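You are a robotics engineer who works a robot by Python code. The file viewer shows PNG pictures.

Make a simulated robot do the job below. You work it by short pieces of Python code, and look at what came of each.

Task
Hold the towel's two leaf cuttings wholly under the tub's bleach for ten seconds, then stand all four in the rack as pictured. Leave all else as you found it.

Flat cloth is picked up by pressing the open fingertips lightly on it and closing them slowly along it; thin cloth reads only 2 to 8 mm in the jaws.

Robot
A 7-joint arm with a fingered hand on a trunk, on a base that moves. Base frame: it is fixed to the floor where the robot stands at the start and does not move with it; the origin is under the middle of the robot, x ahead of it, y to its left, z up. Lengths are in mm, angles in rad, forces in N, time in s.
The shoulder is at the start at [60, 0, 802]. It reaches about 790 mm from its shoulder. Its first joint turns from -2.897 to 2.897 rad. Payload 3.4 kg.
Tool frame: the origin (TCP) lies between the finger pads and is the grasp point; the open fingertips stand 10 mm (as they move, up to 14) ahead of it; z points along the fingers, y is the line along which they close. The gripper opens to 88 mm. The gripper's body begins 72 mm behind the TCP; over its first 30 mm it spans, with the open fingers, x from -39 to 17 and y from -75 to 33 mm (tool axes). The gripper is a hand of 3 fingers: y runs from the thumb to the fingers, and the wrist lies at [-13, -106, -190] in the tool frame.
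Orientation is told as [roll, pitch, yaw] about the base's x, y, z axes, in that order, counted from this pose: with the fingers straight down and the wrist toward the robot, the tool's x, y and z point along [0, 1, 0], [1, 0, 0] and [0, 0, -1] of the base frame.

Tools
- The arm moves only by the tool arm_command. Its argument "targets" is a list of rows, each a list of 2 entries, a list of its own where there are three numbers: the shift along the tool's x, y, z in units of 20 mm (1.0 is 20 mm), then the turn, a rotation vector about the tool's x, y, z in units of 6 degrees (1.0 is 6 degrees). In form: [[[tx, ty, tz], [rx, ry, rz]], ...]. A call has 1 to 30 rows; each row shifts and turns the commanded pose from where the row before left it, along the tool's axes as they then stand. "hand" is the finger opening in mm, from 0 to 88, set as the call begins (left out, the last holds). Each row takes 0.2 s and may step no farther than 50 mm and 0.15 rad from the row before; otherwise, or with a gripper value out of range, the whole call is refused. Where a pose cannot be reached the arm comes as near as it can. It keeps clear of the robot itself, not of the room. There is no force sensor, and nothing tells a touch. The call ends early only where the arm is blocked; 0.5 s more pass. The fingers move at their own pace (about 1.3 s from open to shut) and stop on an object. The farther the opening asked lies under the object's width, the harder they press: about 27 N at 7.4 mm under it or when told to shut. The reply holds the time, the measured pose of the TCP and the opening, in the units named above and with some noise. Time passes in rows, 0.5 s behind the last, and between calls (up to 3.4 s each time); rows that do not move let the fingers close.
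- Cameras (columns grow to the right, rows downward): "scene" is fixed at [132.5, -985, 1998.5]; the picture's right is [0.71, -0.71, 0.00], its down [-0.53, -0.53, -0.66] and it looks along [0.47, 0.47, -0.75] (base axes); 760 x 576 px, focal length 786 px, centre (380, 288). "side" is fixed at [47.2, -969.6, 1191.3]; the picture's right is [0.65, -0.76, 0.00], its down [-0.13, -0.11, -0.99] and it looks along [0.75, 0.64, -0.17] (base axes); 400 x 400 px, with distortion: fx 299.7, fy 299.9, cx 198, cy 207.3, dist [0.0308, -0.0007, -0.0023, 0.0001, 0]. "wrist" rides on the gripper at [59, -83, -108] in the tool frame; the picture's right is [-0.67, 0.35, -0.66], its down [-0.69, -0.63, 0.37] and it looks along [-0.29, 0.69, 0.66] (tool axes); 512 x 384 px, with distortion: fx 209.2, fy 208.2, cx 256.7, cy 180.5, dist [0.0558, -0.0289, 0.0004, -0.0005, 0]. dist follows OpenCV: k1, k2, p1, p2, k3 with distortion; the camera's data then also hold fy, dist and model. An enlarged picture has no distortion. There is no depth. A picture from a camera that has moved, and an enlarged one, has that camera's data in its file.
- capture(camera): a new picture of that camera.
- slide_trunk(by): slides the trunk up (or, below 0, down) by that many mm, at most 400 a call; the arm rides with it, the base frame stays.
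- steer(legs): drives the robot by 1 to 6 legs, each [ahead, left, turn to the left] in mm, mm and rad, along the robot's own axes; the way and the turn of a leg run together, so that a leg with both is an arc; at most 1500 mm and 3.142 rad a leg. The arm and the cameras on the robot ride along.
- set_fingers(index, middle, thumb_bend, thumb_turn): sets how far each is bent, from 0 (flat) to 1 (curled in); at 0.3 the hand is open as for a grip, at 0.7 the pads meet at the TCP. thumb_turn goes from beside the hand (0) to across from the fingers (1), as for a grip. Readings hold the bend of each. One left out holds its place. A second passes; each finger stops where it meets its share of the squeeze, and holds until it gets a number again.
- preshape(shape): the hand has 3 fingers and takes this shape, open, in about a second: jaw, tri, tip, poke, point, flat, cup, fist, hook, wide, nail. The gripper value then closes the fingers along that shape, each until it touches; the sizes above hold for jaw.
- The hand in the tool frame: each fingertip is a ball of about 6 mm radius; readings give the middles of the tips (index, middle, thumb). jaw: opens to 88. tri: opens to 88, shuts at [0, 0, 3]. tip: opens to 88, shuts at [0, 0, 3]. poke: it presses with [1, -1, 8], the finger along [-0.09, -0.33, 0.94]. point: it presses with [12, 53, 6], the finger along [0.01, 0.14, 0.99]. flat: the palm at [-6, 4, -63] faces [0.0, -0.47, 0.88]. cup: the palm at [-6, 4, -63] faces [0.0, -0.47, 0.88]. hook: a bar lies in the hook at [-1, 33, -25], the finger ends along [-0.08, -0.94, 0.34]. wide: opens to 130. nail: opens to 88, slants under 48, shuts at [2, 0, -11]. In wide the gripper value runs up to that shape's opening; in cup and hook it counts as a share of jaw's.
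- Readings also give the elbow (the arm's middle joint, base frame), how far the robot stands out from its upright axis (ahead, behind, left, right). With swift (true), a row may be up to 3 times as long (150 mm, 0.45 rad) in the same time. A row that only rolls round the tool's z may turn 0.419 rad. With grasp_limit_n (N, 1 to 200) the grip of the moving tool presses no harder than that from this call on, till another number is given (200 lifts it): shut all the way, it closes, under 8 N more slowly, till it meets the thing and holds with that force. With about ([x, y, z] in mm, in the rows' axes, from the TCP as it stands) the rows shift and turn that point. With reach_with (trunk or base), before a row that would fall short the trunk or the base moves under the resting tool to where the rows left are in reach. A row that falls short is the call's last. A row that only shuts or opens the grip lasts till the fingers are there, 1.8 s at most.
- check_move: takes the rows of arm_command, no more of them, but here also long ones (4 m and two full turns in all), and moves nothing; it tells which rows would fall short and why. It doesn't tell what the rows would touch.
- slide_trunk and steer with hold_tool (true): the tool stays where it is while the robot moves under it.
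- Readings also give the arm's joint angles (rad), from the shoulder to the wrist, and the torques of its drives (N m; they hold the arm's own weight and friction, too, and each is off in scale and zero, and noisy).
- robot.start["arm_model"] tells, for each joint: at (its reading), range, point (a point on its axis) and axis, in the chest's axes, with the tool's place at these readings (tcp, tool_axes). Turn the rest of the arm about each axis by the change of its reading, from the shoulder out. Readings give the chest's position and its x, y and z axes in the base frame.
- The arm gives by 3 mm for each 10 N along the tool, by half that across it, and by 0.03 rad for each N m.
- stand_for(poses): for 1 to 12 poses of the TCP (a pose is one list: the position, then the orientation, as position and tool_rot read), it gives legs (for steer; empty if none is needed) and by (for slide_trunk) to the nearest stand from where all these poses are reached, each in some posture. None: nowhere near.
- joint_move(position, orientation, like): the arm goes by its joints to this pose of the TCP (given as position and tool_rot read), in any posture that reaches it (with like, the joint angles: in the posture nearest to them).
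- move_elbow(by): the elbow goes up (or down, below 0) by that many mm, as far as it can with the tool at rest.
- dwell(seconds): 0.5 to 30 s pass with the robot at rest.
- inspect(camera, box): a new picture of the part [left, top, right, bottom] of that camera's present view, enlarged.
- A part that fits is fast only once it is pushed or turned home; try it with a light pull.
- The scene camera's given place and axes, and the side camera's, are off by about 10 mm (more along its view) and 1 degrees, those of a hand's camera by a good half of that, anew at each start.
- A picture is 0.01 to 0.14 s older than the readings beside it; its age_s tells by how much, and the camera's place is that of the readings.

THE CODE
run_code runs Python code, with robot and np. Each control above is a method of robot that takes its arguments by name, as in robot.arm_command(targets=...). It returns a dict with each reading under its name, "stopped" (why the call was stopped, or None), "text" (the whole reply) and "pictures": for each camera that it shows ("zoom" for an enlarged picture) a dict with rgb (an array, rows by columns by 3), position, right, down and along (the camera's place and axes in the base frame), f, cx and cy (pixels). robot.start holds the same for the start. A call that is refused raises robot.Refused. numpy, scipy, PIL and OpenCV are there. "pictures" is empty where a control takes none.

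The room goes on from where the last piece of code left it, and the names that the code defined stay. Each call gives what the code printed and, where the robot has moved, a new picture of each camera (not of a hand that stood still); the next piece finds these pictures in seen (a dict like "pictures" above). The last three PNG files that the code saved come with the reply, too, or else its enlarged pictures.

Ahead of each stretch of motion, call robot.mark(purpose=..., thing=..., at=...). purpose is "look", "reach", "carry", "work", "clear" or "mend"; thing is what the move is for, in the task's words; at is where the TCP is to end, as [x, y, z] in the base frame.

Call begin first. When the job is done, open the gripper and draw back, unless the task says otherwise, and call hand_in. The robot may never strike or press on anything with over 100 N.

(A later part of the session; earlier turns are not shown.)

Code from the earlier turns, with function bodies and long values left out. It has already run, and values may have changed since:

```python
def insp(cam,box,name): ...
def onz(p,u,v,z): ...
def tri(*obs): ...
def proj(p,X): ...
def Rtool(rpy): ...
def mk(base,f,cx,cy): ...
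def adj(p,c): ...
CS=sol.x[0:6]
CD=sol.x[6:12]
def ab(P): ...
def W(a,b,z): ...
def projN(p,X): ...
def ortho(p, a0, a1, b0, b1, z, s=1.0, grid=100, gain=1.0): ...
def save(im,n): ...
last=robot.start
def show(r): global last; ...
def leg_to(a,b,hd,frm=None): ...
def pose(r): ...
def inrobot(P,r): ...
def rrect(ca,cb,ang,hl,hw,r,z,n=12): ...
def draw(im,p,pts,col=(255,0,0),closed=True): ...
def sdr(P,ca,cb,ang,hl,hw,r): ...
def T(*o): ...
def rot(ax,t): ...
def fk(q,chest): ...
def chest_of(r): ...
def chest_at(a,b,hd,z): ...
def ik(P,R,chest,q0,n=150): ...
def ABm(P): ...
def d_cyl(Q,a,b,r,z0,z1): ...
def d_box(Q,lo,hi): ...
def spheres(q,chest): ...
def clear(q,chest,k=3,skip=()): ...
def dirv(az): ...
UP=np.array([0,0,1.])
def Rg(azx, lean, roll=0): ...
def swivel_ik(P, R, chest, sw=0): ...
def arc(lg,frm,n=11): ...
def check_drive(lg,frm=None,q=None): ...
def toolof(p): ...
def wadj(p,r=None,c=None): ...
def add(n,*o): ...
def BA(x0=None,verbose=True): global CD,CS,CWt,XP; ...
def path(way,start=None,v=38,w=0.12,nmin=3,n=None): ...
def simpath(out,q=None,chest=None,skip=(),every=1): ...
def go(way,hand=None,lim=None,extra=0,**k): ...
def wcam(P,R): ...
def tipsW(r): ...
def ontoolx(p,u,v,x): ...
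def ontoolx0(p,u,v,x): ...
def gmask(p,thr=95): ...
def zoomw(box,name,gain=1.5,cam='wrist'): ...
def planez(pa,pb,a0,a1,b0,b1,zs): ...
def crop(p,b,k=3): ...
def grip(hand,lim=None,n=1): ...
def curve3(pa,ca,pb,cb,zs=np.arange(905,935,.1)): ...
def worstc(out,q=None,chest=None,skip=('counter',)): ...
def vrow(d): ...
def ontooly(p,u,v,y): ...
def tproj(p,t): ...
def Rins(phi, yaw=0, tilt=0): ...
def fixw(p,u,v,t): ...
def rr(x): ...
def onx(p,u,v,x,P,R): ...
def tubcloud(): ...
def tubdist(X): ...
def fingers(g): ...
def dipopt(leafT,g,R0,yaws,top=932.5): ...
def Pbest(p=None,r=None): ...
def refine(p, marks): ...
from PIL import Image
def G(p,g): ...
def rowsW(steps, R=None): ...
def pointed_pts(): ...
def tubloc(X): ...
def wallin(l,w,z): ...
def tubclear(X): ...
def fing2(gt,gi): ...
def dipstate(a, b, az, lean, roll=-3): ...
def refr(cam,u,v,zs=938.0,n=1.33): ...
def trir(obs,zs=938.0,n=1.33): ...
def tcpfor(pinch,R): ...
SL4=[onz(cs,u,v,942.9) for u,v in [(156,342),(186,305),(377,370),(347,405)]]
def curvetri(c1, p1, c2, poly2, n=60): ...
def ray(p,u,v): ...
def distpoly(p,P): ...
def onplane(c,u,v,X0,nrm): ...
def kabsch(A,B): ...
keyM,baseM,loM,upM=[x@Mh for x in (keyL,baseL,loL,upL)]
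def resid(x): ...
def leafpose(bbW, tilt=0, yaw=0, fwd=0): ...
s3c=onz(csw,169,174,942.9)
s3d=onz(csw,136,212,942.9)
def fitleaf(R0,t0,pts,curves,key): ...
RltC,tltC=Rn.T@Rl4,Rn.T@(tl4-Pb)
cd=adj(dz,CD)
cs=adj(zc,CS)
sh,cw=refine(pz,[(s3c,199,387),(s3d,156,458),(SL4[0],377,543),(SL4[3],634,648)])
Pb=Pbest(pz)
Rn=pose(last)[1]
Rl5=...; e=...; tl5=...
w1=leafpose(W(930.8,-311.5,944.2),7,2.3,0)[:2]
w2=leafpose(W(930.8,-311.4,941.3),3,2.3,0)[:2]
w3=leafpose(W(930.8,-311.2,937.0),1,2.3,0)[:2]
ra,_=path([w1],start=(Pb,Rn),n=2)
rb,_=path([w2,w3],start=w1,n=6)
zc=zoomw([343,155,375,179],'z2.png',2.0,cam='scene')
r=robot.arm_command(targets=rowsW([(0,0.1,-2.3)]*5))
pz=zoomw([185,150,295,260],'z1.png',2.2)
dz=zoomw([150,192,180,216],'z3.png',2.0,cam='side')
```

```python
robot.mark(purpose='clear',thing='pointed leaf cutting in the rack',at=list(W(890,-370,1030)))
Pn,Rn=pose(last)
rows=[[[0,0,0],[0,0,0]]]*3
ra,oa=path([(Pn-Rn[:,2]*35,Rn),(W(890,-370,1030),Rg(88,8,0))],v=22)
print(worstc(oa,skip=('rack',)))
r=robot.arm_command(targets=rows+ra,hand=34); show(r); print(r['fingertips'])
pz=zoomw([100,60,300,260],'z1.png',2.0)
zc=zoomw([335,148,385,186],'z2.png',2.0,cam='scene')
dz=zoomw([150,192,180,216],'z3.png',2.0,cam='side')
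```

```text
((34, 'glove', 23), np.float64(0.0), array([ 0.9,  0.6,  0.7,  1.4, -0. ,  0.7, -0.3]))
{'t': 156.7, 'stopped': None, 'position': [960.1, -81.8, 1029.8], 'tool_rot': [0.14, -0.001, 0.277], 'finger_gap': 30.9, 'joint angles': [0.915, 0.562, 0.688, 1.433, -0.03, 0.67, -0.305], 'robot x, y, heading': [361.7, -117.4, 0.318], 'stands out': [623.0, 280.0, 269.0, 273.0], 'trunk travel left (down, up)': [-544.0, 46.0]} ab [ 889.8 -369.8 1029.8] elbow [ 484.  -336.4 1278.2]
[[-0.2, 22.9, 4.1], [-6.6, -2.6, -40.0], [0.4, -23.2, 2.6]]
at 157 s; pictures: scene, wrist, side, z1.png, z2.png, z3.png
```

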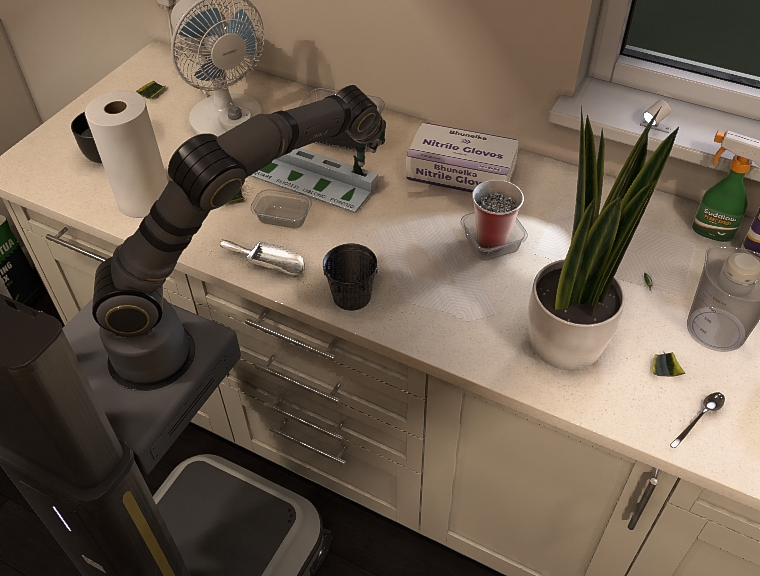

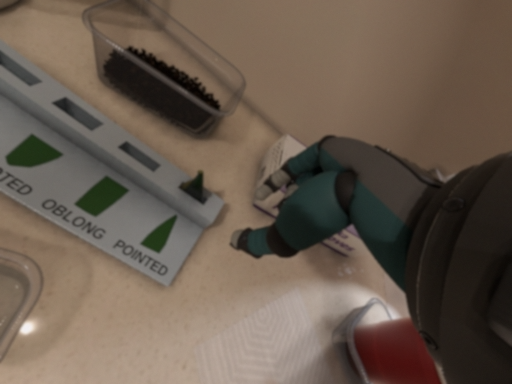

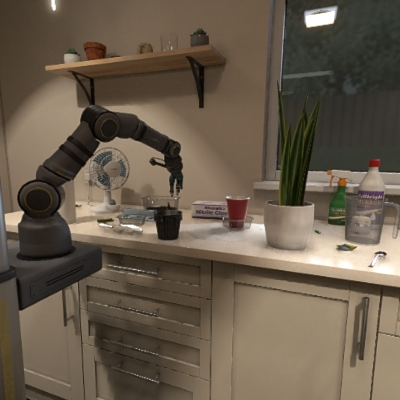

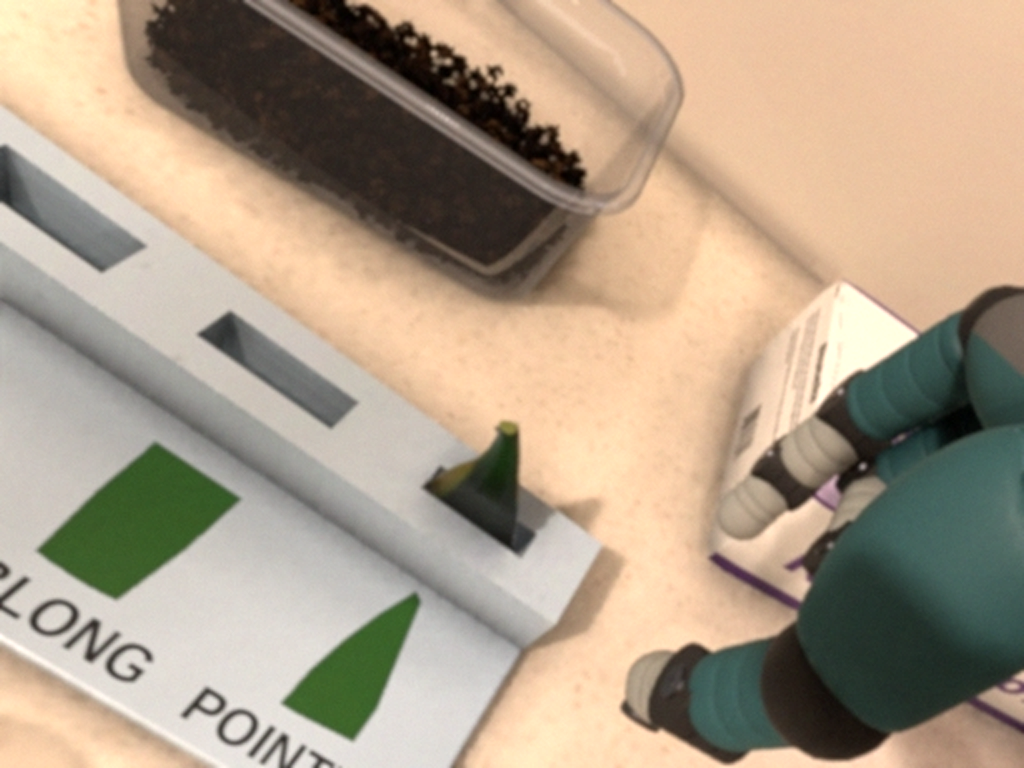

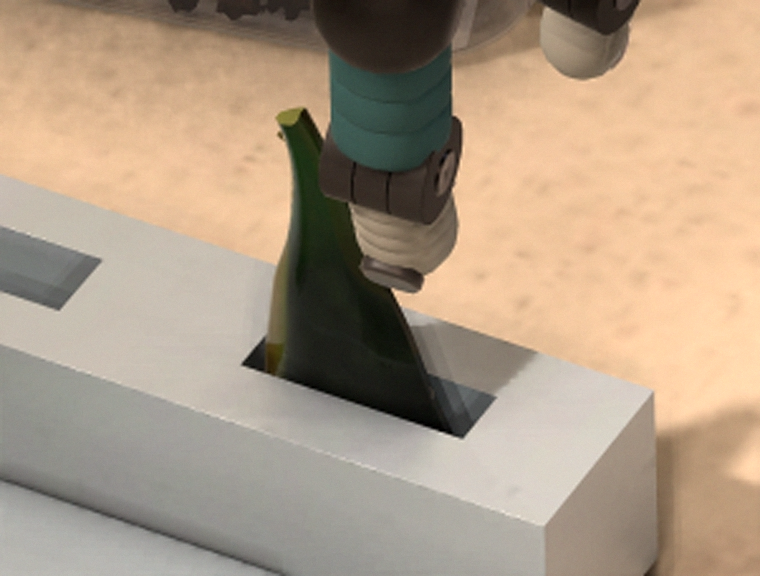

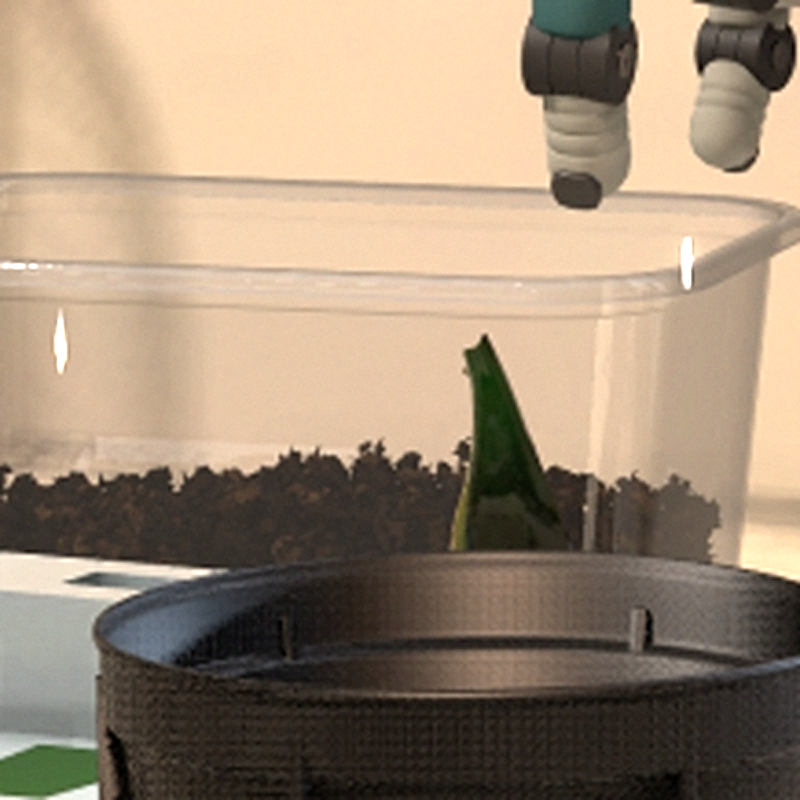

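```python
cs=adj(zc,CS); cd=adj(dz,CD)
print('tipU',T((cs,303,108),(cd,485,334)),'tipL',T((cs,276,117),(cd,464,350)))
zr=zoomw([638,342,698,387],'z1.png',1.3,cam='scene')
dr=zoomw([330,236,362,260],'z2.png',1.3,cam='side')
cr=adj(zr,CS)
o=ortho(cr,690,800,-1080,-965,918,8.0,10,1.3); save(o,'a1.png')
```

```text
tipU (array([ 924.1, -320.8,  990.5]), [0.1, 0.1]) tipL (array([ 924. , -316.8,  987.6]), [0.2, 0.2])
at 157 s; pictures: z1.png, z2.png, a1.png
```

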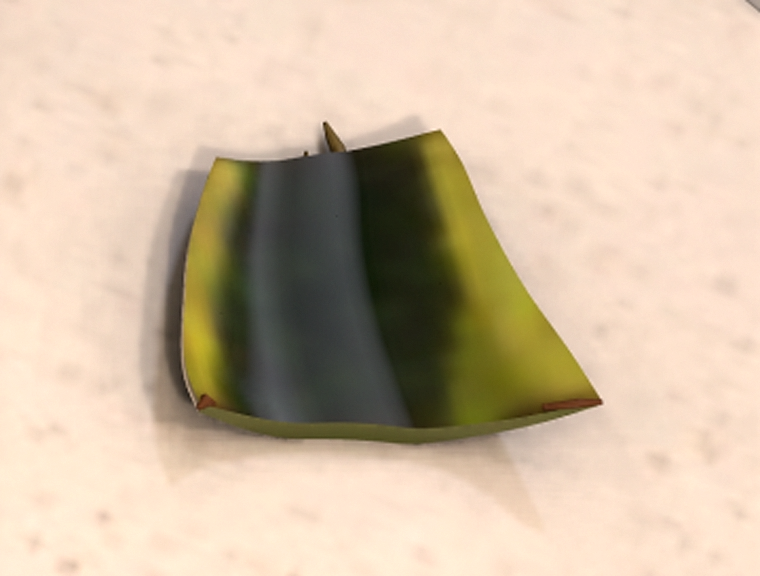

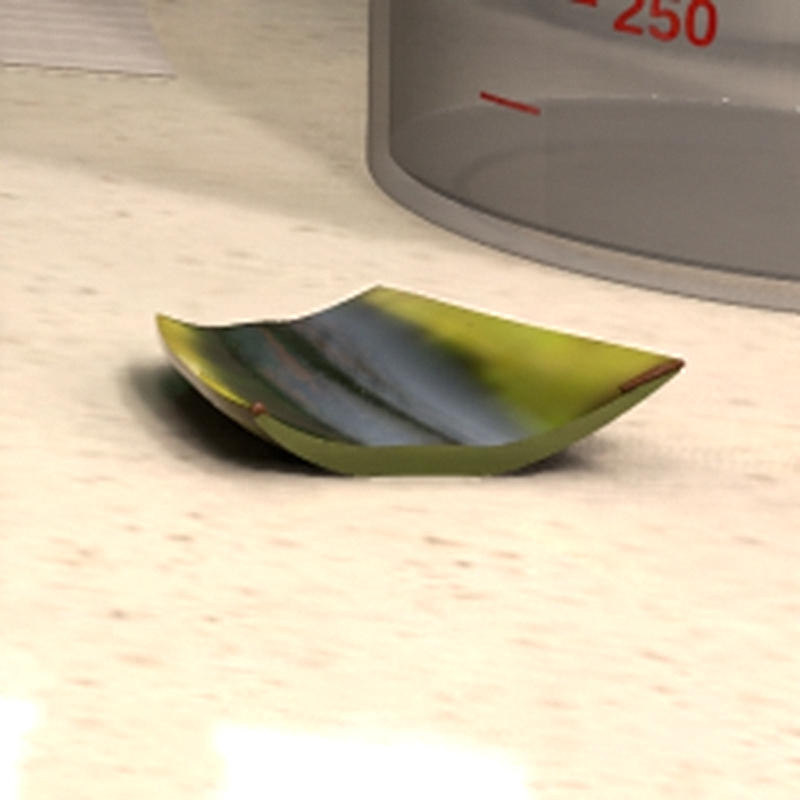

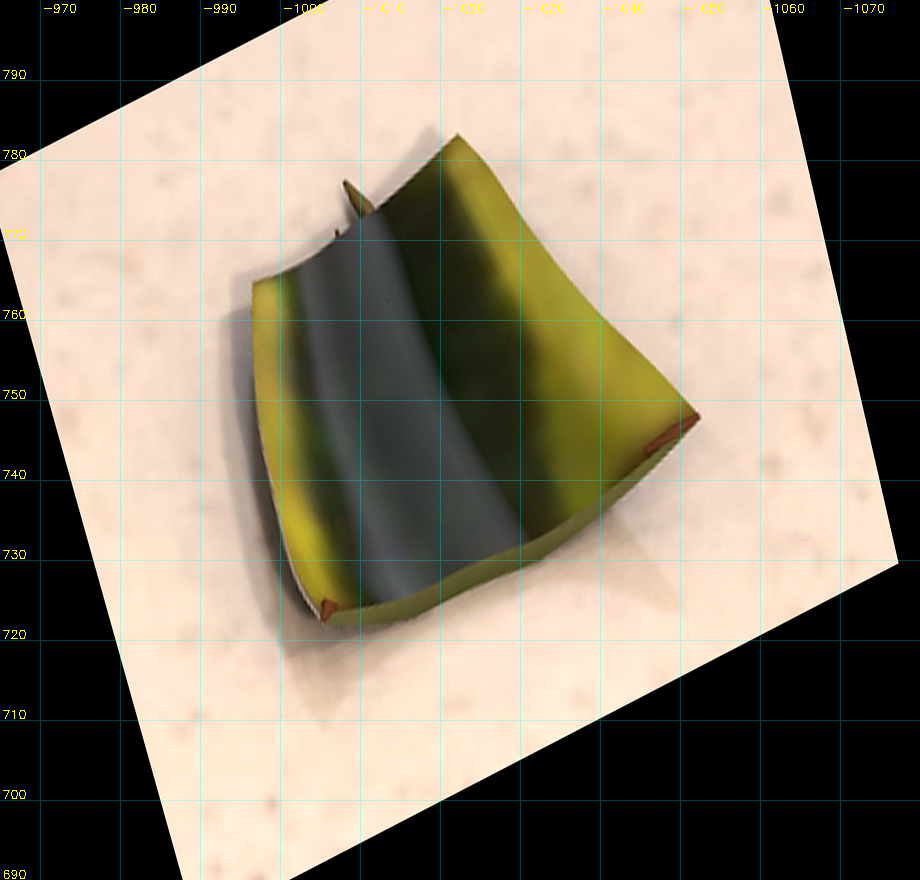

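```python
cr=adj(zr,CS); cdr=adj(dr,CD)
RK={'TL':T((cr,198,407),(cdr,253,410)),'TR':T((cr,603,402),(cdr,684,363)),'RL':T((cr,217,157),(cdr,157,314)),'RR':T((cr,440,129),(cdr,378,286))}
print(RK)
K={k:W(*v[0]) for k,v in RK.items()}
for a_,b_ in (('TL','TR'),('RL','RR'),('TL','RL'),('TR','RR')): print(a_,b_,round(np.linalg.norm(K[a_]-K[b_]),1))
mT=(K['TL']+K['TR'])/2; mR=(K['RL']+K['RR'])/2; print(np.round(ab(mT),1),np.round(ab(mR),1),np.linalg.norm(mT-mR))
topo=curvetri(cr,[(240,425),(290,437),(350,440),(420,443),(480,435),(540,421)],cdr,[(253,412),(275,440),(310,462),(350,475),(430,476),(500,475),(550,458),(600,428),(650,395),(684,365)],n=12)
print('top outer',[np.round(ab(x[1]),1).tolist() for x in topo])
topi=curvetri(cr,[(240,417),(290,423),(350,424),(420,428),(480,424),(540,414)],cdr,[(262,412),(285,430),(320,441),(370,446),(450,446),(510,445),(560,427),(610,400),(660,375)],n=12)
print('top inner',[np.round(ab(x[1]),1).tolist() for x in topi])
rooti=curvetri(cr,[(250,161),(290,159),(330,154),(370,147),(410,137)],cdr,[(160,315),(190,325),(220,326),(260,321),(295,319),(330,308),(360,295),(378,286)],n=12)
print('root inner',[np.round(ab(x[1]),1).tolist() for x in rooti])
le=curvetri(cr,[(200,200),(186,260),(181,320),(184,370)],cdr,[(157,316),(165,345),(190,378),(225,400),(253,412)],n=12)
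print('left edge',[np.round(ab(x[1]),1).tolist() for x in le])
re=curvetri(cr,[(465,175),(495,240),(530,300),(570,357)],cdr,[(378,286),(450,305),(520,324),(600,343),(684,362)],n=12)
print('right edge',[np.round(ab(x[1]),1).tolist() for x in re])
print('stub',[np.round(ab(onz(cr,324,121,z)),1) for z in (912,914,916)])
zp=zoomw([255,155,325,208],'z1.png',1.4,cam='scene')
```

```text
{'TL': (array([  720.6, -1005.5,   920.6]), [0.2, 0.2]), 'TR': (array([  741.1, -1052.1,   926.4]), [0.1, 0.1]), 'RL': (array([ 763.6, -996.9,  919.5]), [0.2, 0.2]), 'RR': (array([  780.3, -1022.3,   921.6]), [0.2, 0.2])}
TL TR 51.3
RL RR 30.4
TL RL 43.9
TR RR 49.5
[  730.8 -1028.8   923.5] [  772.  -1009.6   920.5] 45.47773669741761
top outer [[725.3, -1011.1, 914.5], [728.7, -1017.6, 911.7], [731.9, -1024.8, 911.7], [735.6, -1033.1, 911.7], [738.4, -1039.7, 914.3], [740.3, -1045.9, 919.2]]
top inner [[724.3, -1010.7, 917.2], [727.6, -1016.9, 915.8], [731.4, -1024.0, 915.4], [734.9, -1032.3, 915.6], [737.4, -1039.1, 917.7], [739.2, -1045.4, 921.8]]
root inner [[766.5, -1000.8, 917.8], [769.6, -1005.5, 917.5], [772.6, -1010.1, 917.7], [776.0, -1014.6, 918.1], [778.8, -1018.9, 919.6]]
left edge [[753.3, -996.5, 921.9], [743.9, -997.5, 920.4], [734.1, -999.5, 920.0], [725.8, -1002.0, 920.4]]
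right edge [[773.3, -1026.9, 922.5], [763.1, -1033.0, 923.9], [754.5, -1039.5, 925.0], [746.8, -1046.4, 925.9]]
stub [array([  782.9, -1008.1,   912. ]), array([  781.1, -1008.1,   914. ]), array([  779.4, -1008. ,   916. ])]
at 157 s; pictures: z1.png
```

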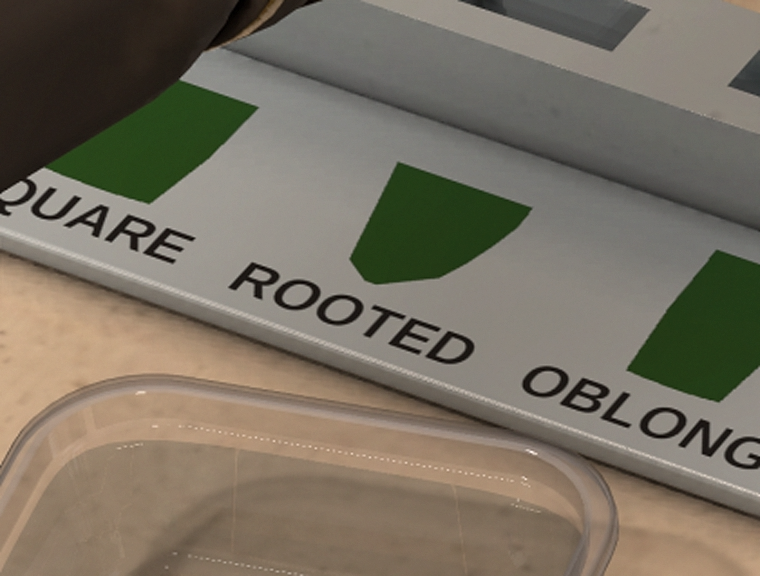

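```python
cp=adj(zp,CS)
o=ortho(cp,850,915,-285,-150,918.9,8.0,10,1.5); save(o,'a1.png')
zo=zoomw([203,175,255,214],'z2.png',1.8,cam='scene')
zq=zoomw([126,70,178,109],'z3.png',1.8,cam='scene')
```

```text
at 157 s; pictures: a1.png, z2.png, z3.png
```

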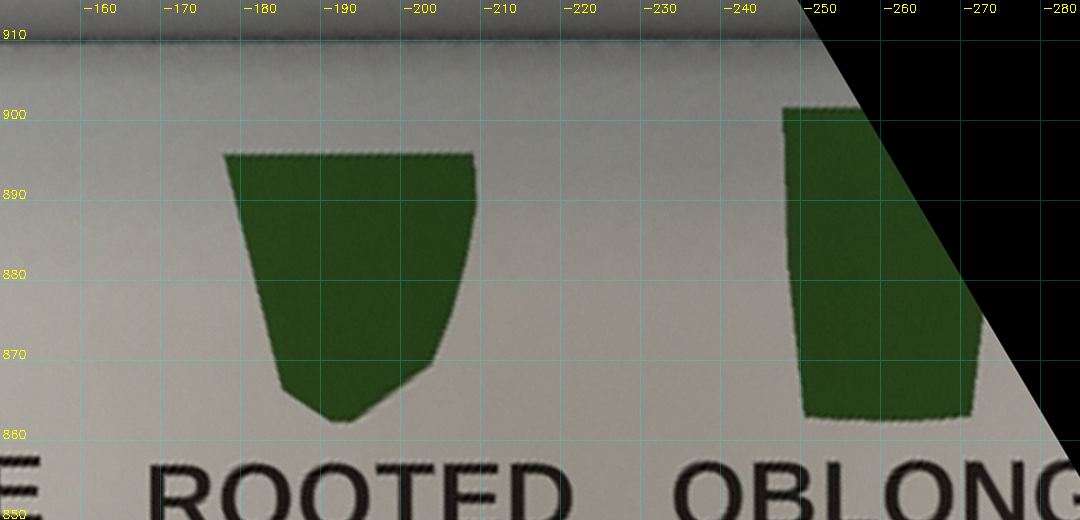

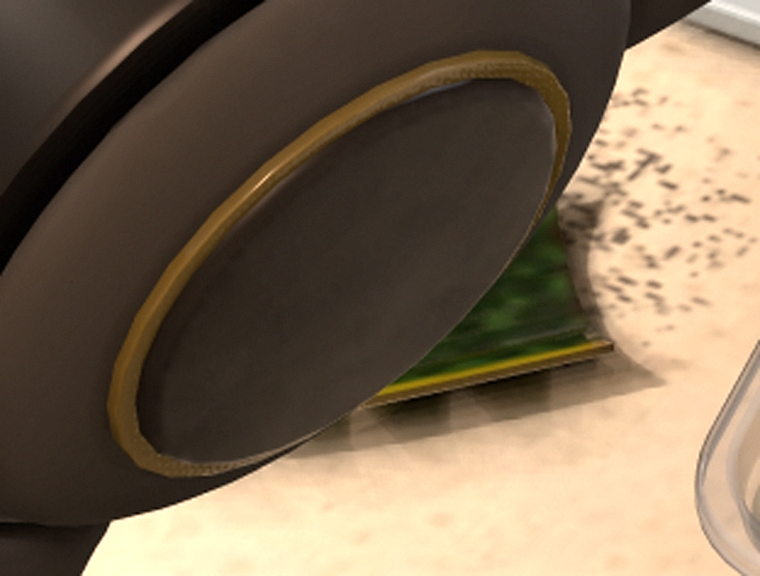

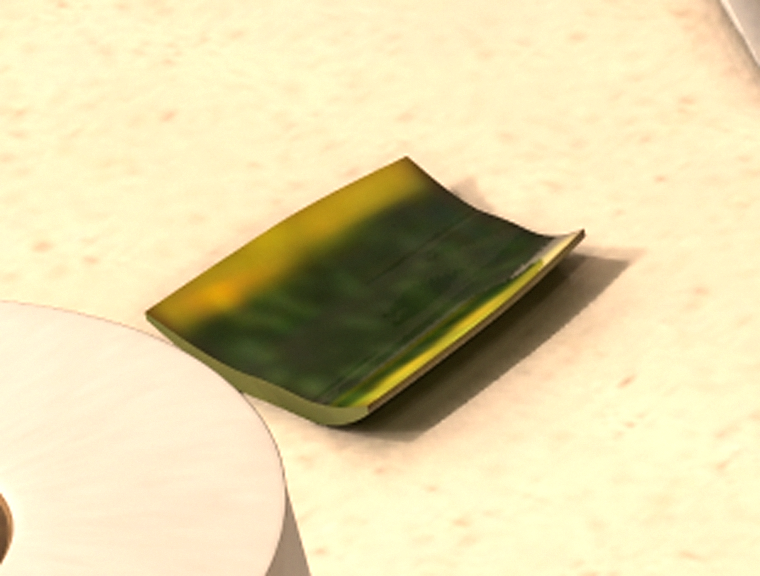

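```python
print(robot.start['arm_model']['range'])
q0=np.array(last['joint angles']); ch0=chest_of(last); print(type(ch0))
Rr=Rg(190,-20,0); Pidx=W(748.9,-1000,920.3); Pg=Pidx-Rr@np.array([0,25.5,3.5]); print(np.round(ab(Pg),1))
Pn,Rn=pose(last)
for (sa,sb,sh_) in ((300,-1130,0),(300,-1130,15),(300,-1200,15),(300,-1250,25),(280,-1050,0)):
    ch=chest_at(sa,sb,sh_,1071)
    # carry pose relative to the present stand: hand 400 ahead, yaw as needed
    Rz=rot(UP,np.radians(0.5-sh_)); c1=W(sa,sb,0); c0=W(308.8,-221.6,0)
    Pc_new=W(690,-1075,1045); Pc=c0+Rz@(Pc_new-c1); Rc=Rz@Rg(165,-10,0)
    rows,out=path([(Pc,Rc)],start=(Pn,Rn)); w1=worstc(out,q=q0,chest=ch0)
    q=q0.copy()
    for P,R in out: q=ik(P,R,ch0,q)[0] if isinstance(ik(P,R,ch0,q),tuple) else ik(P,R,ch0,q)
    rows2,out2=path([(Pg+UP*30,Rr),(Pg,Rr)],start=(Pc_new,Rg(165,-10,0))); w2=worstc(out2,q=q,chest=ch)
    print((sa,sb,sh_),np.round(ab(Pc)),len(rows),w1,w2)
```

```text
[[-2.86234, 2.86234], [-1.46608, 2.05949], [-2.56563, 2.56563], [0.03491, 2.56563], [-2.86234, 2.86234], [-2.00713, 2.00713], [-3.00197, 3.00197]]
<class 'tuple'>
[  752.1 -1025.3   923.6]
(300, -1130, 0) [ 698. -163. 1045.] 13 ((93, 'soil', 23), np.float64(0.1), array([ 2. ,  0.4,  2. ,  2.2,  0.2,  0.8, -1.5])) ((36, 'pot', 23), np.float64(0.1), array([ 1. ,  0.7,  1.2,  2. ,  0.2,  0.6, -2. ]))
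(300, -1130, 15) [ 700. -266. 1045.] 11 ((95, 'soil', 23), np.float64(0.1), array([ 2.3,  0.4,  2. ,  2.2,  0.3,  0.9, -1.5])) ((36, 'pot', 23), np.float64(0.1), array([ 1.3,  0.7,  1.1,  2. ,  0.2,  0.6, -2.1]))
(300, -1200, 15) [ 718. -198. 1045.] 11 ((93, 'soil', 23), np.float64(0.1), array([ 2.2,  0.4,  2.1,  2.2,  0.3,  0.8, -1.4])) ((36, 'pot', 23), np.float64(0.1), array([ 1.1,  0.6,  1.1,  2. ,  0.2,  0.5, -1.9]))
(300, -1250, 25) [ 736. -224. 1045.] 10 ((94, 'soil', 23), np.float64(0.1), array([ 2.2,  0.3,  2.1,  2.1,  0.3,  0.7, -1.3])) ((36, 'pot', 23), np.float64(0.0), array([ 1.1,  0.7,  1.1,  2. ,  0.2,  0.5, -1.8]))
(280, -1050, 0) [ 719. -243. 1045.] 13 ((94, 'soil', 23), np.float64(0.0), array([ 1.9,  0.5,  1.7,  2. ,  0.2,  1. , -1.6])) ((36, 'pot', 23), np.float64(0.1), array([ 1.2,  0.8,  1.2,  1.9, -0.1,  0.8, -2. ]))
at 157 s; pictures: none, as the robot has not moved
```

```python
def ikq(P,R,ch,q):
    x=ik(P,R,ch,q); return x[0] if isinstance(x,tuple) else x
def runq(out,ch,q):
    for P,R in out: q=ikq(P,R,ch,q)
    return q
for Pc,Rc in ((W(650,-260,1050),Rg(150,-10,0)),(W(620,-240,1050),Rg(150,-10,0))):
    rows,out=path([(Pc,Rc)],start=(Pn,Rn)); w1=worstc(out,q=q0,chest=ch0); q=runq(out,ch0,q0)
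    print(np.round(ab(Pc)),len(rows),w1)
    for (sa,sb,sh_) in ((200,-1180,10),(230,-1200,20),(260,-1230,25),(230,-1260,30)):
        lg=leg_to(sa,sb,sh_); ch=chest_at(sa,sb,sh_,1071)
        Pf,Rf=fk(q,ch)[:2]
        rows2,out2=path([(Pg+UP*30,Rr),(Pg,Rr)],start=(Pf,Rf))
        print('  ',(sa,sb,sh_),np.round(lg,2),check_drive(lg,q=q),np.round(ab(Pf)),len(rows2),worstc(out2,q=q,chest=ch))
```

```text
[ 650. -260. 1050.] 11 ((97, 'soil', 23), np.float64(0.1), array([ 2.6,  0.6,  2.3,  2.3,  0.2,  0.9, -1.4]))
309 -222 1 front 566 [(128, 'scoop', 23), (129, 'tub', 23)]
291 -317 1 front 551 [(83, 'blackpot', 22), (128, 'scoop', 23)]
274 -412 2 front 537 [(69, 'blackpot', 23), (131, 'scoop', 23)]
260 -507 3 front 525 [(65, 'blackpot', 23), (157, 'counter', 23)]
246 -603 4 front 515 [(86, 'blackpot', 23), (114, 'leaves', 13)]
235 -699 5 front 506 [(81, 'leaves', 13), (121, 'pot', 22)]
225 -795 6 front 499 [(65, 'leaves', 15), (88, 'pot', 23)]
216 -891 7 front 493 [(67, 'pot', 23), (74, 'leaves', 23)]
209 -987 8 front 489 [(91, 'pot', 23), (98, 'leaves', 23)]
204 -1084 9 front 486 [(148, 'pot', 23), (156, 'leaves', 23)]
200 -1180 10 front 485 [(157, 'counter', 23), (221, 'pot', 23)]
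   (200, -1180, 10) [-196.5 -945.2    0.2] None [  545. -1159.  1051.] 11 ((36, 'pot', 23), np.float64(0.1), array([ 0.8,  0.9,  0.9,  1.5, -0. ,  0.7, -1.8]))
309 -222 1 front 566 [(128, 'scoop', 23), (129, 'tub', 23)]
286 -318 2 front 549 [(86, 'blackpot', 22), (128, 'scoop', 23)]
267 -414 4 front 536 [(71, 'blackpot', 22), (129, 'scoop', 23)]
250 -512 6 front 525 [(65, 'blackpot', 23), (157, 'counter', 23)]
237 -609 8 front 518 [(79, 'blackpot', 23), (125, 'leaves', 13)]
228 -708 10 front 514 [(86, 'leaves', 13), (135, 'pot', 22)]
222 -806 12 front 512 [(67, 'leaves', 15), (103, 'pot', 22)]
219 -905 14 front 514 [(73, 'leaves', 15), (77, 'pot', 23)]
219 -1003 16 front 519 [(81, 'pot', 23), (88, 'leaves', 23)]
223 -1102 18 front 527 [(120, 'pot', 23), (128, 'leaves', 23)]
230 -1200 20 front 539 [(157, 'counter', 23), (180, 'pot', 23)]
   (230, -1200, 20) [-253.1 -953.1    0.3] None [  566. -1119.  1051.] 9 ((36, 'pot', 23), np.float64(0.1), array([ 1. ,  0.8,  1. ,  1.7,  0.1,  0.7, -1.8]))
309 -222 1 front 566 [(128, 'scoop', 23), (129, 'tub', 23)]
285 -321 3 front 549 [(86, 'blackpot', 22), (128, 'scoop', 23)]
265 -420 5 front 537 [(71, 'blackpot', 22), (129, 'scoop', 23)]
249 -521 8 front 528 [(65, 'blackpot', 23), (157, 'counter', 23)]
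237 -622 10 front 523 [(79, 'blackpot', 23), (121, 'leaves', 13)]
230 -723 13 front 523 [(80, 'leaves', 13), (132, 'pot', 22)]
228 -825 15 front 526 [(60, 'leaves', 15), (98, 'pot', 22)]
229 -927 18 front 533 [(64, 'leaves', 15), (73, 'pot', 23)]
235 -1028 20 front 544 [(74, 'pot', 23), (81, 'leaves', 23)]
245 -1129 23 front 559 [(112, 'pot', 23), (119, 'leaves', 23)]
260 -1230 25 front 577 [(157, 'counter', 23), (171, 'pot', 23)]
   (260, -1230, 25) [-272.4 -979.9    0.4] None [  588. -1120.  1051.] 9 ((36, 'pot', 23), np.float64(0.1), array([ 1. ,  0.7,  1. ,  1.8,  0.1,  0.6, -1.8]))
309 -222 1 front 566 [(128, 'scoop', 23), (129, 'tub', 23)]
277 -322 3 front 543 [(89, 'blackpot', 22), (128, 'scoop', 23)]
250 -424 6 front 525 [(73, 'blackpot', 22), (130, 'scoop', 23)]
229 -527 9 front 512 [(65, 'blackpot', 23), (157, 'counter', 23)]
213 -631 12 front 504 [(87, 'blackpot', 23), (139, 'leaves', 13)]
202 -736 15 front 501 [(104, 'leaves', 13), (150, 'blackpot', 23)]
197 -841 18 front 502 [(90, 'leaves', 15), (127, 'pot', 22)]
197 -946 21 front 508 [(96, 'leaves', 15), (109, 'pot', 23)]
203 -1051 24 front 519 [(112, 'pot', 23), (122, 'leaves', 23)]
214 -1156 27 front 534 [(145, 'pot', 23), (154, 'leaves', 23)]
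230 -1260 30 front 555 [(159, 'counter', 23), (199, 'pot', 23)]
   (230, -1260, 30) [-353.2 -991.7    0.5] None [  547. -1122.  1051.] 10 ((36, 'pot', 23), np.float64(0.0), array([ 1. ,  0.8,  0.9,  1.6,  0. ,  0.6, -1.7]))
[ 620. -240. 1050.] 11 ((97, 'soil', 23), np.float64(0.1), array([ 2.7,  0.7,  2.4,  2.4,  0.1,  0.9, -1.3]))
309 -222 1 front 566 [(128, 'scoop', 23), (142, 'tub', 23)]
291 -317 1 front 551 [(102, 'blackpot', 22), (128, 'scoop', 23)]
274 -412 2 front 537 [(77, 'blackpot', 22), (130, 'scoop', 23)]
260 -507 3 front 525 [(65, 'blackpot', 23), (157, 'counter', 23)]
246 -603 4 front 515 [(85, 'blackpot', 23), (150, 'leaves', 13)]
235 -699 5 front 506 [(116, 'leaves', 13), (151, 'blackpot', 23)]
225 -795 6 front 499 [(98, 'leaves', 15), (122, 'pot', 23)]
216 -891 7 front 493 [(98, 'pot', 23), (108, 'leaves', 23)]
209 -987 8 front 489 [(113, 'pot', 23), (123, 'leaves', 23)]
204 -1084 9 front 486 [(161, 'counter', 23), (162, 'pot', 23)]
200 -1180 10 front 485 [(162, 'counter', 23), (228, 'pot', 23)]
   (200, -1180, 10) [-196.5 -945.2    0.2] None [  512. -1144.  1051.] 12 ((36, 'pot', 23), np.float64(0.0), array([ 0.7,  0.9,  0.9,  1.5,  0. ,  0.7, -1.8]))
309 -222 1 front 566 [(128, 'scoop', 23), (142, 'tub', 23)]
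286 -318 2 front 549 [(106, 'blackpot', 22), (128, 'scoop', 23)]
267 -414 4 front 536 [(80, 'blackpot', 22), (131, 'scoop', 23)]
250 -512 6 front 525 [(67, 'blackpot', 23), (157, 'counter', 23)]
237 -609 8 front 518 [(83, 'blackpot', 23), (157, 'counter', 23)]
228 -708 10 front 514 [(122, 'leaves', 13), (141, 'blackpot', 23)]
222 -806 12 front 512 [(102, 'leaves', 15), (137, 'pot', 22)]
219 -905 14 front 514 [(103, 'leaves', 15), (110, 'pot', 23)]
219 -1003 16 front 519 [(110, 'pot', 23), (119, 'leaves', 23)]
223 -1102 18 front 527 [(141, 'pot', 23), (150, 'leaves', 23)]
230 -1200 20 front 539 [(160, 'counter', 23), (195, 'pot', 23)]
   (230, -1200, 20) [-253.1 -953.1    0.3] None [  531. -1110.  1051.] 11 ((36, 'pot', 23), np.float64(0.1), array([ 1. ,  0.8,  1. ,  1.7,  0.1,  0.7, -1.8]))
309 -222 1 front 566 [(128, 'scoop', 23), (142, 'tub', 23)]
285 -321 3 front 549 [(106, 'blackpot', 22), (128, 'scoop', 23)]
265 -420 5 front 537 [(81, 'blackpot', 22), (132, 'scoop', 23)]
249 -521 8 front 528 [(67, 'blackpot', 23), (157, 'counter', 23)]
237 -622 10 front 523 [(85, 'blackpot', 23), (156, 'leaves', 13)]
230 -723 13 front 523 [(116, 'leaves', 13), (142, 'blackpot', 23)]
228 -825 15 front 526 [(95, 'leaves', 15), (132, 'pot', 22)]
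229 -927 18 front 533 [(95, 'leaves', 15), (106, 'pot', 23)]
235 -1028 20 front 544 [(103, 'pot', 23), (113, 'leaves', 23)]
245 -1129 23 front 559 [(134, 'pot', 23), (142, 'leaves', 23)]
260 -1230 25 front 577 [(158, 'counter', 23), (187, 'pot', 23)]
   (260, -1230, 25) [-272.4 -979.9    0.4] None [  552. -1114.  1051.] 10 ((36, 'pot', 23), np.float64(0.1), array([ 1. ,  0.7,  1. ,  1.8,  0.1,  0.6, -1.8]))
309 -222 1 front 566 [(128, 'scoop', 23), (142, 'tub', 23)]
277 -322 3 front 543 [(110, 'blackpot', 22), (129, 'scoop', 23)]
250 -424 6 front 525 [(88, 'blackpot', 22), (136, 'scoop', 23)]
229 -527 9 front 512 [(75, 'blackpot', 23), (158, 'counter', 23)]
213 -631 12 front 504 [(99, 'blackpot', 23), (160, 'counter', 23)]
202 -736 15 front 501 [(140, 'leaves', 13), (158, 'blackpot', 23)]
197 -841 18 front 502 [(126, 'leaves', 15), (162, 'pot', 22)]
197 -946 21 front 508 [(128, 'leaves', 15), (144, 'pot', 23)]
203 -1051 24 front 519 [(144, 'pot', 23), (155, 'leaves', 23)]
214 -1156 27 front 534 [(170, 'counter', 23), (172, 'pot', 23)]
230 -1260 30 front 555 [(167, 'counter', 23), (221, 'pot', 23)]
   (230, -1260, 30) [-353.2 -991.7    0.5] None [  511. -1119.  1051.] 11 ((36, 'pot', 23), np.float64(0.1), array([ 1. ,  0.8,  0.9,  1.6,  0. ,  0.6, -1.7]))
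at 157 s; pictures: none, as the robot has not moved
```

```python
sa,sb,sh_=230,-1200,20
for Pc,Rc in ((W(655,-260,1050),Rg(120,-15,0)),(W(655,-260,1050),Rg(130,-20,0)),(W(655,-260,1050),Rg(110,-20,0)),(W(655,-260,1050),Rg(130,-20,10))):
    rows,out=path([(Pc,Rc)],start=(Pn,Rn)); q=runq(out,ch0,q0)
    ch=chest_at(sa,sb,sh_,1071); Pf,Rf=fk(q,ch)[:2]
    rows2,out2=path([(Pg+UP*30,Rr),(Pg,Rr)],start=(Pf,Rf)); q2=runq(out2,ch,q)
    print(len(rows),np.round(q,1),np.round(ab(fk(q,ch0)[2][3])),len(rows2),np.round(q2,1),np.round(ABm(fk(q2,ch)[2][[3,5]])),worstc(out2,q=q,chest=ch)[0])
```

```text
9 [ 1.2 -0.8  0.6  2.5  1.1  1.1 -1.7] [ 324.  -63. 1273.] 10 [ 1.   0.8  1.   1.7  0.1  0.7 -1.9] [[  468. -1274.  1236.]
 [  718. -1139.  1106.]] (36, 'pot', 23)
9 [ 1.2 -0.8  0.6  2.5  1.2  1.1 -1.9] [ 329.  -60. 1271.] 9 [ 1.   0.8  0.9  1.7  0.1  0.7 -1.9] [[  468. -1271.  1238.]
 [  718. -1139.  1106.]] (36, 'pot', 23)
9 [ 1.  -0.9  0.6  2.5  1.   0.8 -1.4] [ 286.  -62. 1260.] 11 [ 0.9  0.8  0.9  1.7  0.2  0.7 -1.9] [[  466. -1261.  1245.]
 [  718. -1139.  1106.]] (36, 'pot', 23)
9 [ 1.1 -0.7  0.7  2.4  0.9  1.  -1.7] [ 321.  -74. 1281.] 9 [ 1.   0.8  1.   1.7  0.   0.7 -1.8] [[  469. -1280.  1231.]
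 [  718. -1139.  1106.]] (36, 'pot', 23)
at 157 s; pictures: none, as the robot has not moved
```

```python
sa,sb,sh_=225,-1200,20
for Pc,Rc in ((W(675,-260,1130),Rg(130,-15,0)),(W(670,-260,1110),Rg(130,-15,-10)),(W(665,-260,1130),Rg(140,-15,-10)),(W(680,-250,1100),Rg(130,-20,0))):
    rows,out=path([(Pc,Rc)],start=(Pn,Rn)); q=runq(out,ch0,q0)
    ch=chest_at(sa,sb,sh_,1071); Pf,Rf=fk(q,ch)[:2]
    rows2,out2=path([(Pg+UP*30,Rr),(Pg,Rr)],start=(Pf,Rf)); q2=runq(out2,ch,q)
    print(len(rows),np.round(q,1),np.round(ab(fk(q,ch0)[2][3])),len(rows2),np.round(q2,1),np.round(ABm(fk(q2,ch)[2][[3,5]])).tolist(),worstc(out2,q=q,chest=ch)[0])
Pc,Rc=W(675,-260,1130),Rg(130,-15,0)
rows,out=path([(Pc,Rc)],start=(Pn,Rn)); q=runq(out,ch0,q0)
check_drive(leg_to(sa,sb,sh_),q=q)
print(robot.check_move(targets=rows)['text'])
```

```text
9 [ 1.3 -0.7  0.6  2.2  1.   1.3 -1.7] [ 347.  -83. 1290.] 9 [ 1.   0.8  1.   1.6  0.   0.7 -1.8] [[467.0, -1277.0, 1230.0], [718.0, -1139.0, 1106.0]] (36, 'pot', 23)
9 [ 1.4 -0.7  0.6  2.4  1.2  1.3 -1.9] [ 353.  -71. 1282.] 9 [ 0.9  0.8  0.9  1.6  0.1  0.7 -1.9] [[465.0, -1268.0, 1237.0], [718.0, -1139.0, 1106.0]] (36, 'pot', 23)
10 [ 1.5 -0.7  0.6  2.2  1.2  1.5 -2. ] [ 369.  -86. 1293.] 10 [ 0.9  0.8  0.9  1.6  0.1  0.7 -1.9] [[466.0, -1268.0, 1237.0], [718.0, -1139.0, 1106.0]] (36, 'pot', 23)
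9 [ 1.2 -0.7  0.6  2.3  1.1  1.2 -1.8] [ 329.  -72. 1281.] 9 [ 1.   0.8  0.9  1.6  0.1  0.7 -1.8] [[466.0, -1273.0, 1233.0], [718.0, -1139.0, 1106.0]] (36, 'pot', 23)
309 -222 1 front 566 [(193, 'counter', 0), (201, 'tub', 23)]
286 -318 2 front 549 [(161, 'blackpot', 22), (203, 'tub', 23)]
266 -414 4 front 535 [(148, 'blackpot', 23), (209, 'scoop', 23)]
249 -511 6 front 524 [(144, 'blackpot', 23), (223, 'leaves', 13)]
235 -609 8 front 516 [(149, 'blackpot', 23), (164, 'leaves', 13)]
225 -707 10 front 511 [(109, 'leaves', 15), (175, 'pot', 22)]
219 -806 12 front 509 [(73, 'leaves', 15), (135, 'pot', 23)]
215 -904 14 front 511 [(44, 'leaves', 18), (113, 'pot', 23)]
215 -1003 16 front 515 [(47, 'leaves', 23), (114, 'pot', 23)]
218 -1102 18 front 523 [(86, 'leaves', 23), (141, 'pot', 23)]
225 -1200 20 front 534 [(149, 'leaves', 23), (191, 'pot', 23)]
every row is in reach
fingertips at the last pose, as now bent (base frame): [[735.0, -23.0, 1127.0], [717.0, -43.0, 1172.0], [710.0, -62.0, 1128.0]]
at 157 s; pictures: scene, wrist, side
```

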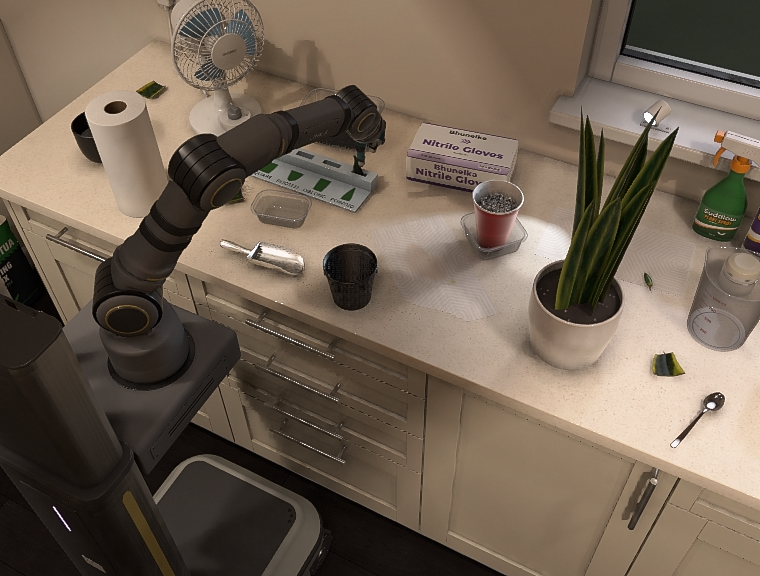

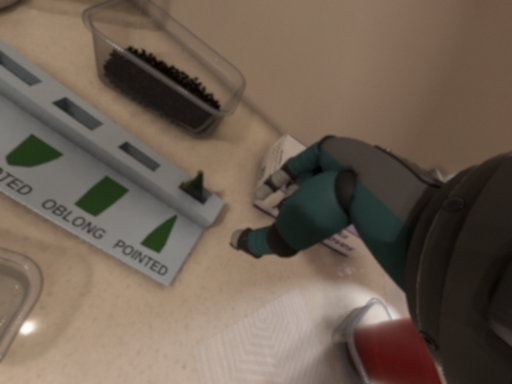

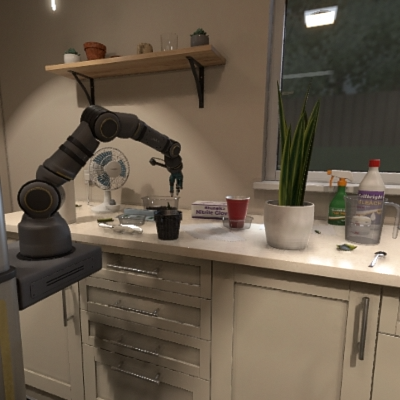

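```python
import io,contextlib
def drive_min(lg,q,frm=None):
    s=io.StringIO()
    with contextlib.redirect_stdout(s): check_drive(lg,frm=frm,q=q)
    import re
    best=[]
    for line in s.getvalue().splitlines():
        m=re.search(r"front (\d+) \[\((-?\d+), '(\w+)'",line)
        if m: best.append((int(m.group(2)),m.group(3),int(m.group(1))))
    return min(best),max(b[2] for b in best)
for Pc,Rc in ((W(735,-280,1080),Rg(115,-10,0)),(W(750,-260,1080),Rg(125,-10,0)),(W(730,-200,1090),Rg(130,-10,0))):
    rows,out=path([(Pc,Rc)],start=(Pn,Rn)); q=runq(out,ch0,q0)
    print(np.round(ab(Pc)),len(rows),np.round(q,1),np.round(ab(fk(q,ch0)[2][3])))
    for sa,sb,sh_ in ((160,-1200,20),(190,-1230,30),(160,-1220,28)):
        ch=chest_at(sa,sb,sh_,1071); Pf,Rf=fk(q,ch)[:2]
        rows2,out2=path([(Pg+UP*30,Rr),(Pg,Rr)],start=(Pf,Rf)); q2=runq(out2,ch,q)
        print('  ',(sa,sb,sh_),drive_min(leg_to(sa,sb,sh_),q),np.round(ab(Pf)),len(rows2),np.round(q2,1),np.round(ABm(fk(q2,ch)[2][[3]])).tolist(),worstc(out2,q=q,chest=ch)[:2])
```

```text
[ 735. -280. 1080.] 7 [ 1.4 -0.4  0.9  2.1  0.9  0.9 -1.4] [ 373. -135. 1317.]
   (160, -1200, 20) ((22, 'leaves', 465), 566) [  583. -1110.  1081.] 11 [ 0.8  1.1  1.   1.2 -0.2  0.9 -1.7] [[441.0, -1265.0, 1178.0]] ((36, 'pot', 23), np.float64(0.1))
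   (190, -1230, 30) ((35, 'leaves', 488), 566) [  591. -1068.  1081.] 9 [ 1.   1.   1.   1.4 -0.1  0.7 -1.7] [[457.0, -1282.0, 1199.0]] ((36, 'pot', 23), np.float64(0.1))
   (160, -1220, 28) ((52, 'leaves', 464), 566) [  566. -1072.  1081.] 10 [ 0.9  1.1  1.   1.2 -0.2  0.8 -1.7] [[442.0, -1267.0, 1177.0]] ((36, 'pot', 23), np.float64(0.1))
[ 750. -260. 1080.] 8 [ 1.5 -0.4  1.   2.1  1.   1.  -1.5] [ 386. -147. 1320.]
   (160, -1200, 20) ((25, 'leaves', 463), 566) [  590. -1086.  1081.] 9 [ 0.8  1.1  1.   1.2 -0.2  0.8 -1.7] [[441.0, -1264.0, 1179.0]] ((36, 'pot', 23), np.float64(0.1))
   (190, -1230, 30) ((37, 'leaves', 488), 566) [  594. -1043.  1081.] 8 [ 1.   1.   1.   1.4 -0.1  0.7 -1.7] [[457.0, -1283.0, 1199.0]] ((35, 'pot', 23), np.float64(0.1))
   (160, -1220, 28) ((53, 'leaves', 464), 566) [  570. -1047.  1081.] 9 [ 0.9  1.1  1.   1.2 -0.2  0.8 -1.7] [[442.0, -1266.0, 1178.0]] ((35, 'pot', 23), np.float64(0.1))
[ 730. -200. 1090.] 8 [ 1.3 -0.5  0.9  2.1  1.   1.1 -1.5] [ 357. -113. 1308.]
   (160, -1200, 20) ((66, 'leaves', 463), 566) [  552. -1036.  1091.] 9 [ 0.8  1.1  1.   1.2 -0.2  0.8 -1.7] [[441.0, -1262.0, 1181.0]] ((35, 'pot', 23), np.float64(0.1))
   (190, -1230, 30) ((85, 'leaves', 488), 566) [  547. -1000.  1091.] 10 [ 1.   1.   1.   1.4 -0.1  0.7 -1.7] [[456.0, -1280.0, 1201.0]] ((32, 'pot', 23), np.float64(0.1))
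   (160, -1220, 28) ((99, 'leaves', 462), 566) [  525. -1003.  1091.] 10 [ 0.9  1.1  0.9  1.2 -0.1  0.8 -1.7] [[442.0, -1264.0, 1180.0]] ((32, 'pot', 23), np.float64(0.1))
at 157 s; pictures: none, as the robot has not moved
```

```python
robot.mark(purpose='reach',thing='rooted leaf cutting',at=list(Pg))
Pc,Rc=W(738,-250,1080),Rg(120,-10,0)
r=go([(Pc,Rc)],hand=40,lim=3,v=34)
q=np.array(last['joint angles'])
for sa,sb,sh_ in ((175,-1220,28),(190,-1230,30)):
    ch=chest_at(sa,sb,sh_,last['chest position'][2]); Pf,Rf=fk(q,ch)[:2]
    rows2,out2=path([(Pg+UP*30,Rr),(Pg,Rr)],start=(Pf,Rf)); q2=runq(out2,ch,q)
    print('  ',(sa,sb,sh_),drive_min(leg_to(sa,sb,sh_),q),np.round(ab(Pf)),len(rows2),np.round(q2,1),np.round(ABm(fk(q2,ch)[2][[3]])).tolist(),worstc(out2,q=q,chest=ch)[:2])
zo=zoomw([203,175,255,214],'z2.png',1.8,cam='scene')
do_=zoomw([90,208,122,232],'z3.png',1.6,cam='side')
```

```text
{'t': 158.9, 'stopped': None, 'position': [777.6, -12.6, 1081.8], 'tool_rot': [-0.175, -0.005, 0.827], 'finger_gap': 37.1, 'joint angles': [1.293, -0.429, 0.864, 2.129, 0.951, 0.932, -1.41], 'robot x, y, heading': [361.7, -117.4, 0.318], 'stands out': [467.0, 280.0, 269.0, 273.0], 'trunk travel left (down, up)': [-544.0, 46.0]} ab [ 737.  -248.4 1081.8] elbow [ 365.  -132.  1320.1]
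miss [-1.   1.6  1.8] [ 0.2 -0.2 -0.3] tips [[-0.1, 24.8, 2.7], [-6.6, -2.6, -40.0], [-0.4, -25.8, 2.7]] [0.52, 0.93, 0.53, 1.0]
   (175, -1220, 28) ((52, 'leaves', 476), 566) [  570. -1044.  1082.] 9 [ 1.   1.   1.   1.3 -0.1  0.8 -1.7] [[448.0, -1271.0, 1192.0]] ((35, 'pot', 23), np.float64(0.1))
   (190, -1230, 30) ((49, 'leaves', 488), 566) [  579. -1040.  1082.] 9 [ 1.   1.   1.   1.4 -0.1  0.7 -1.7] [[456.0, -1279.0, 1202.0]] ((35, 'pot', 23), np.float64(0.1))
at 159 s; pictures: scene, wrist, side, z2.png, z3.png
```

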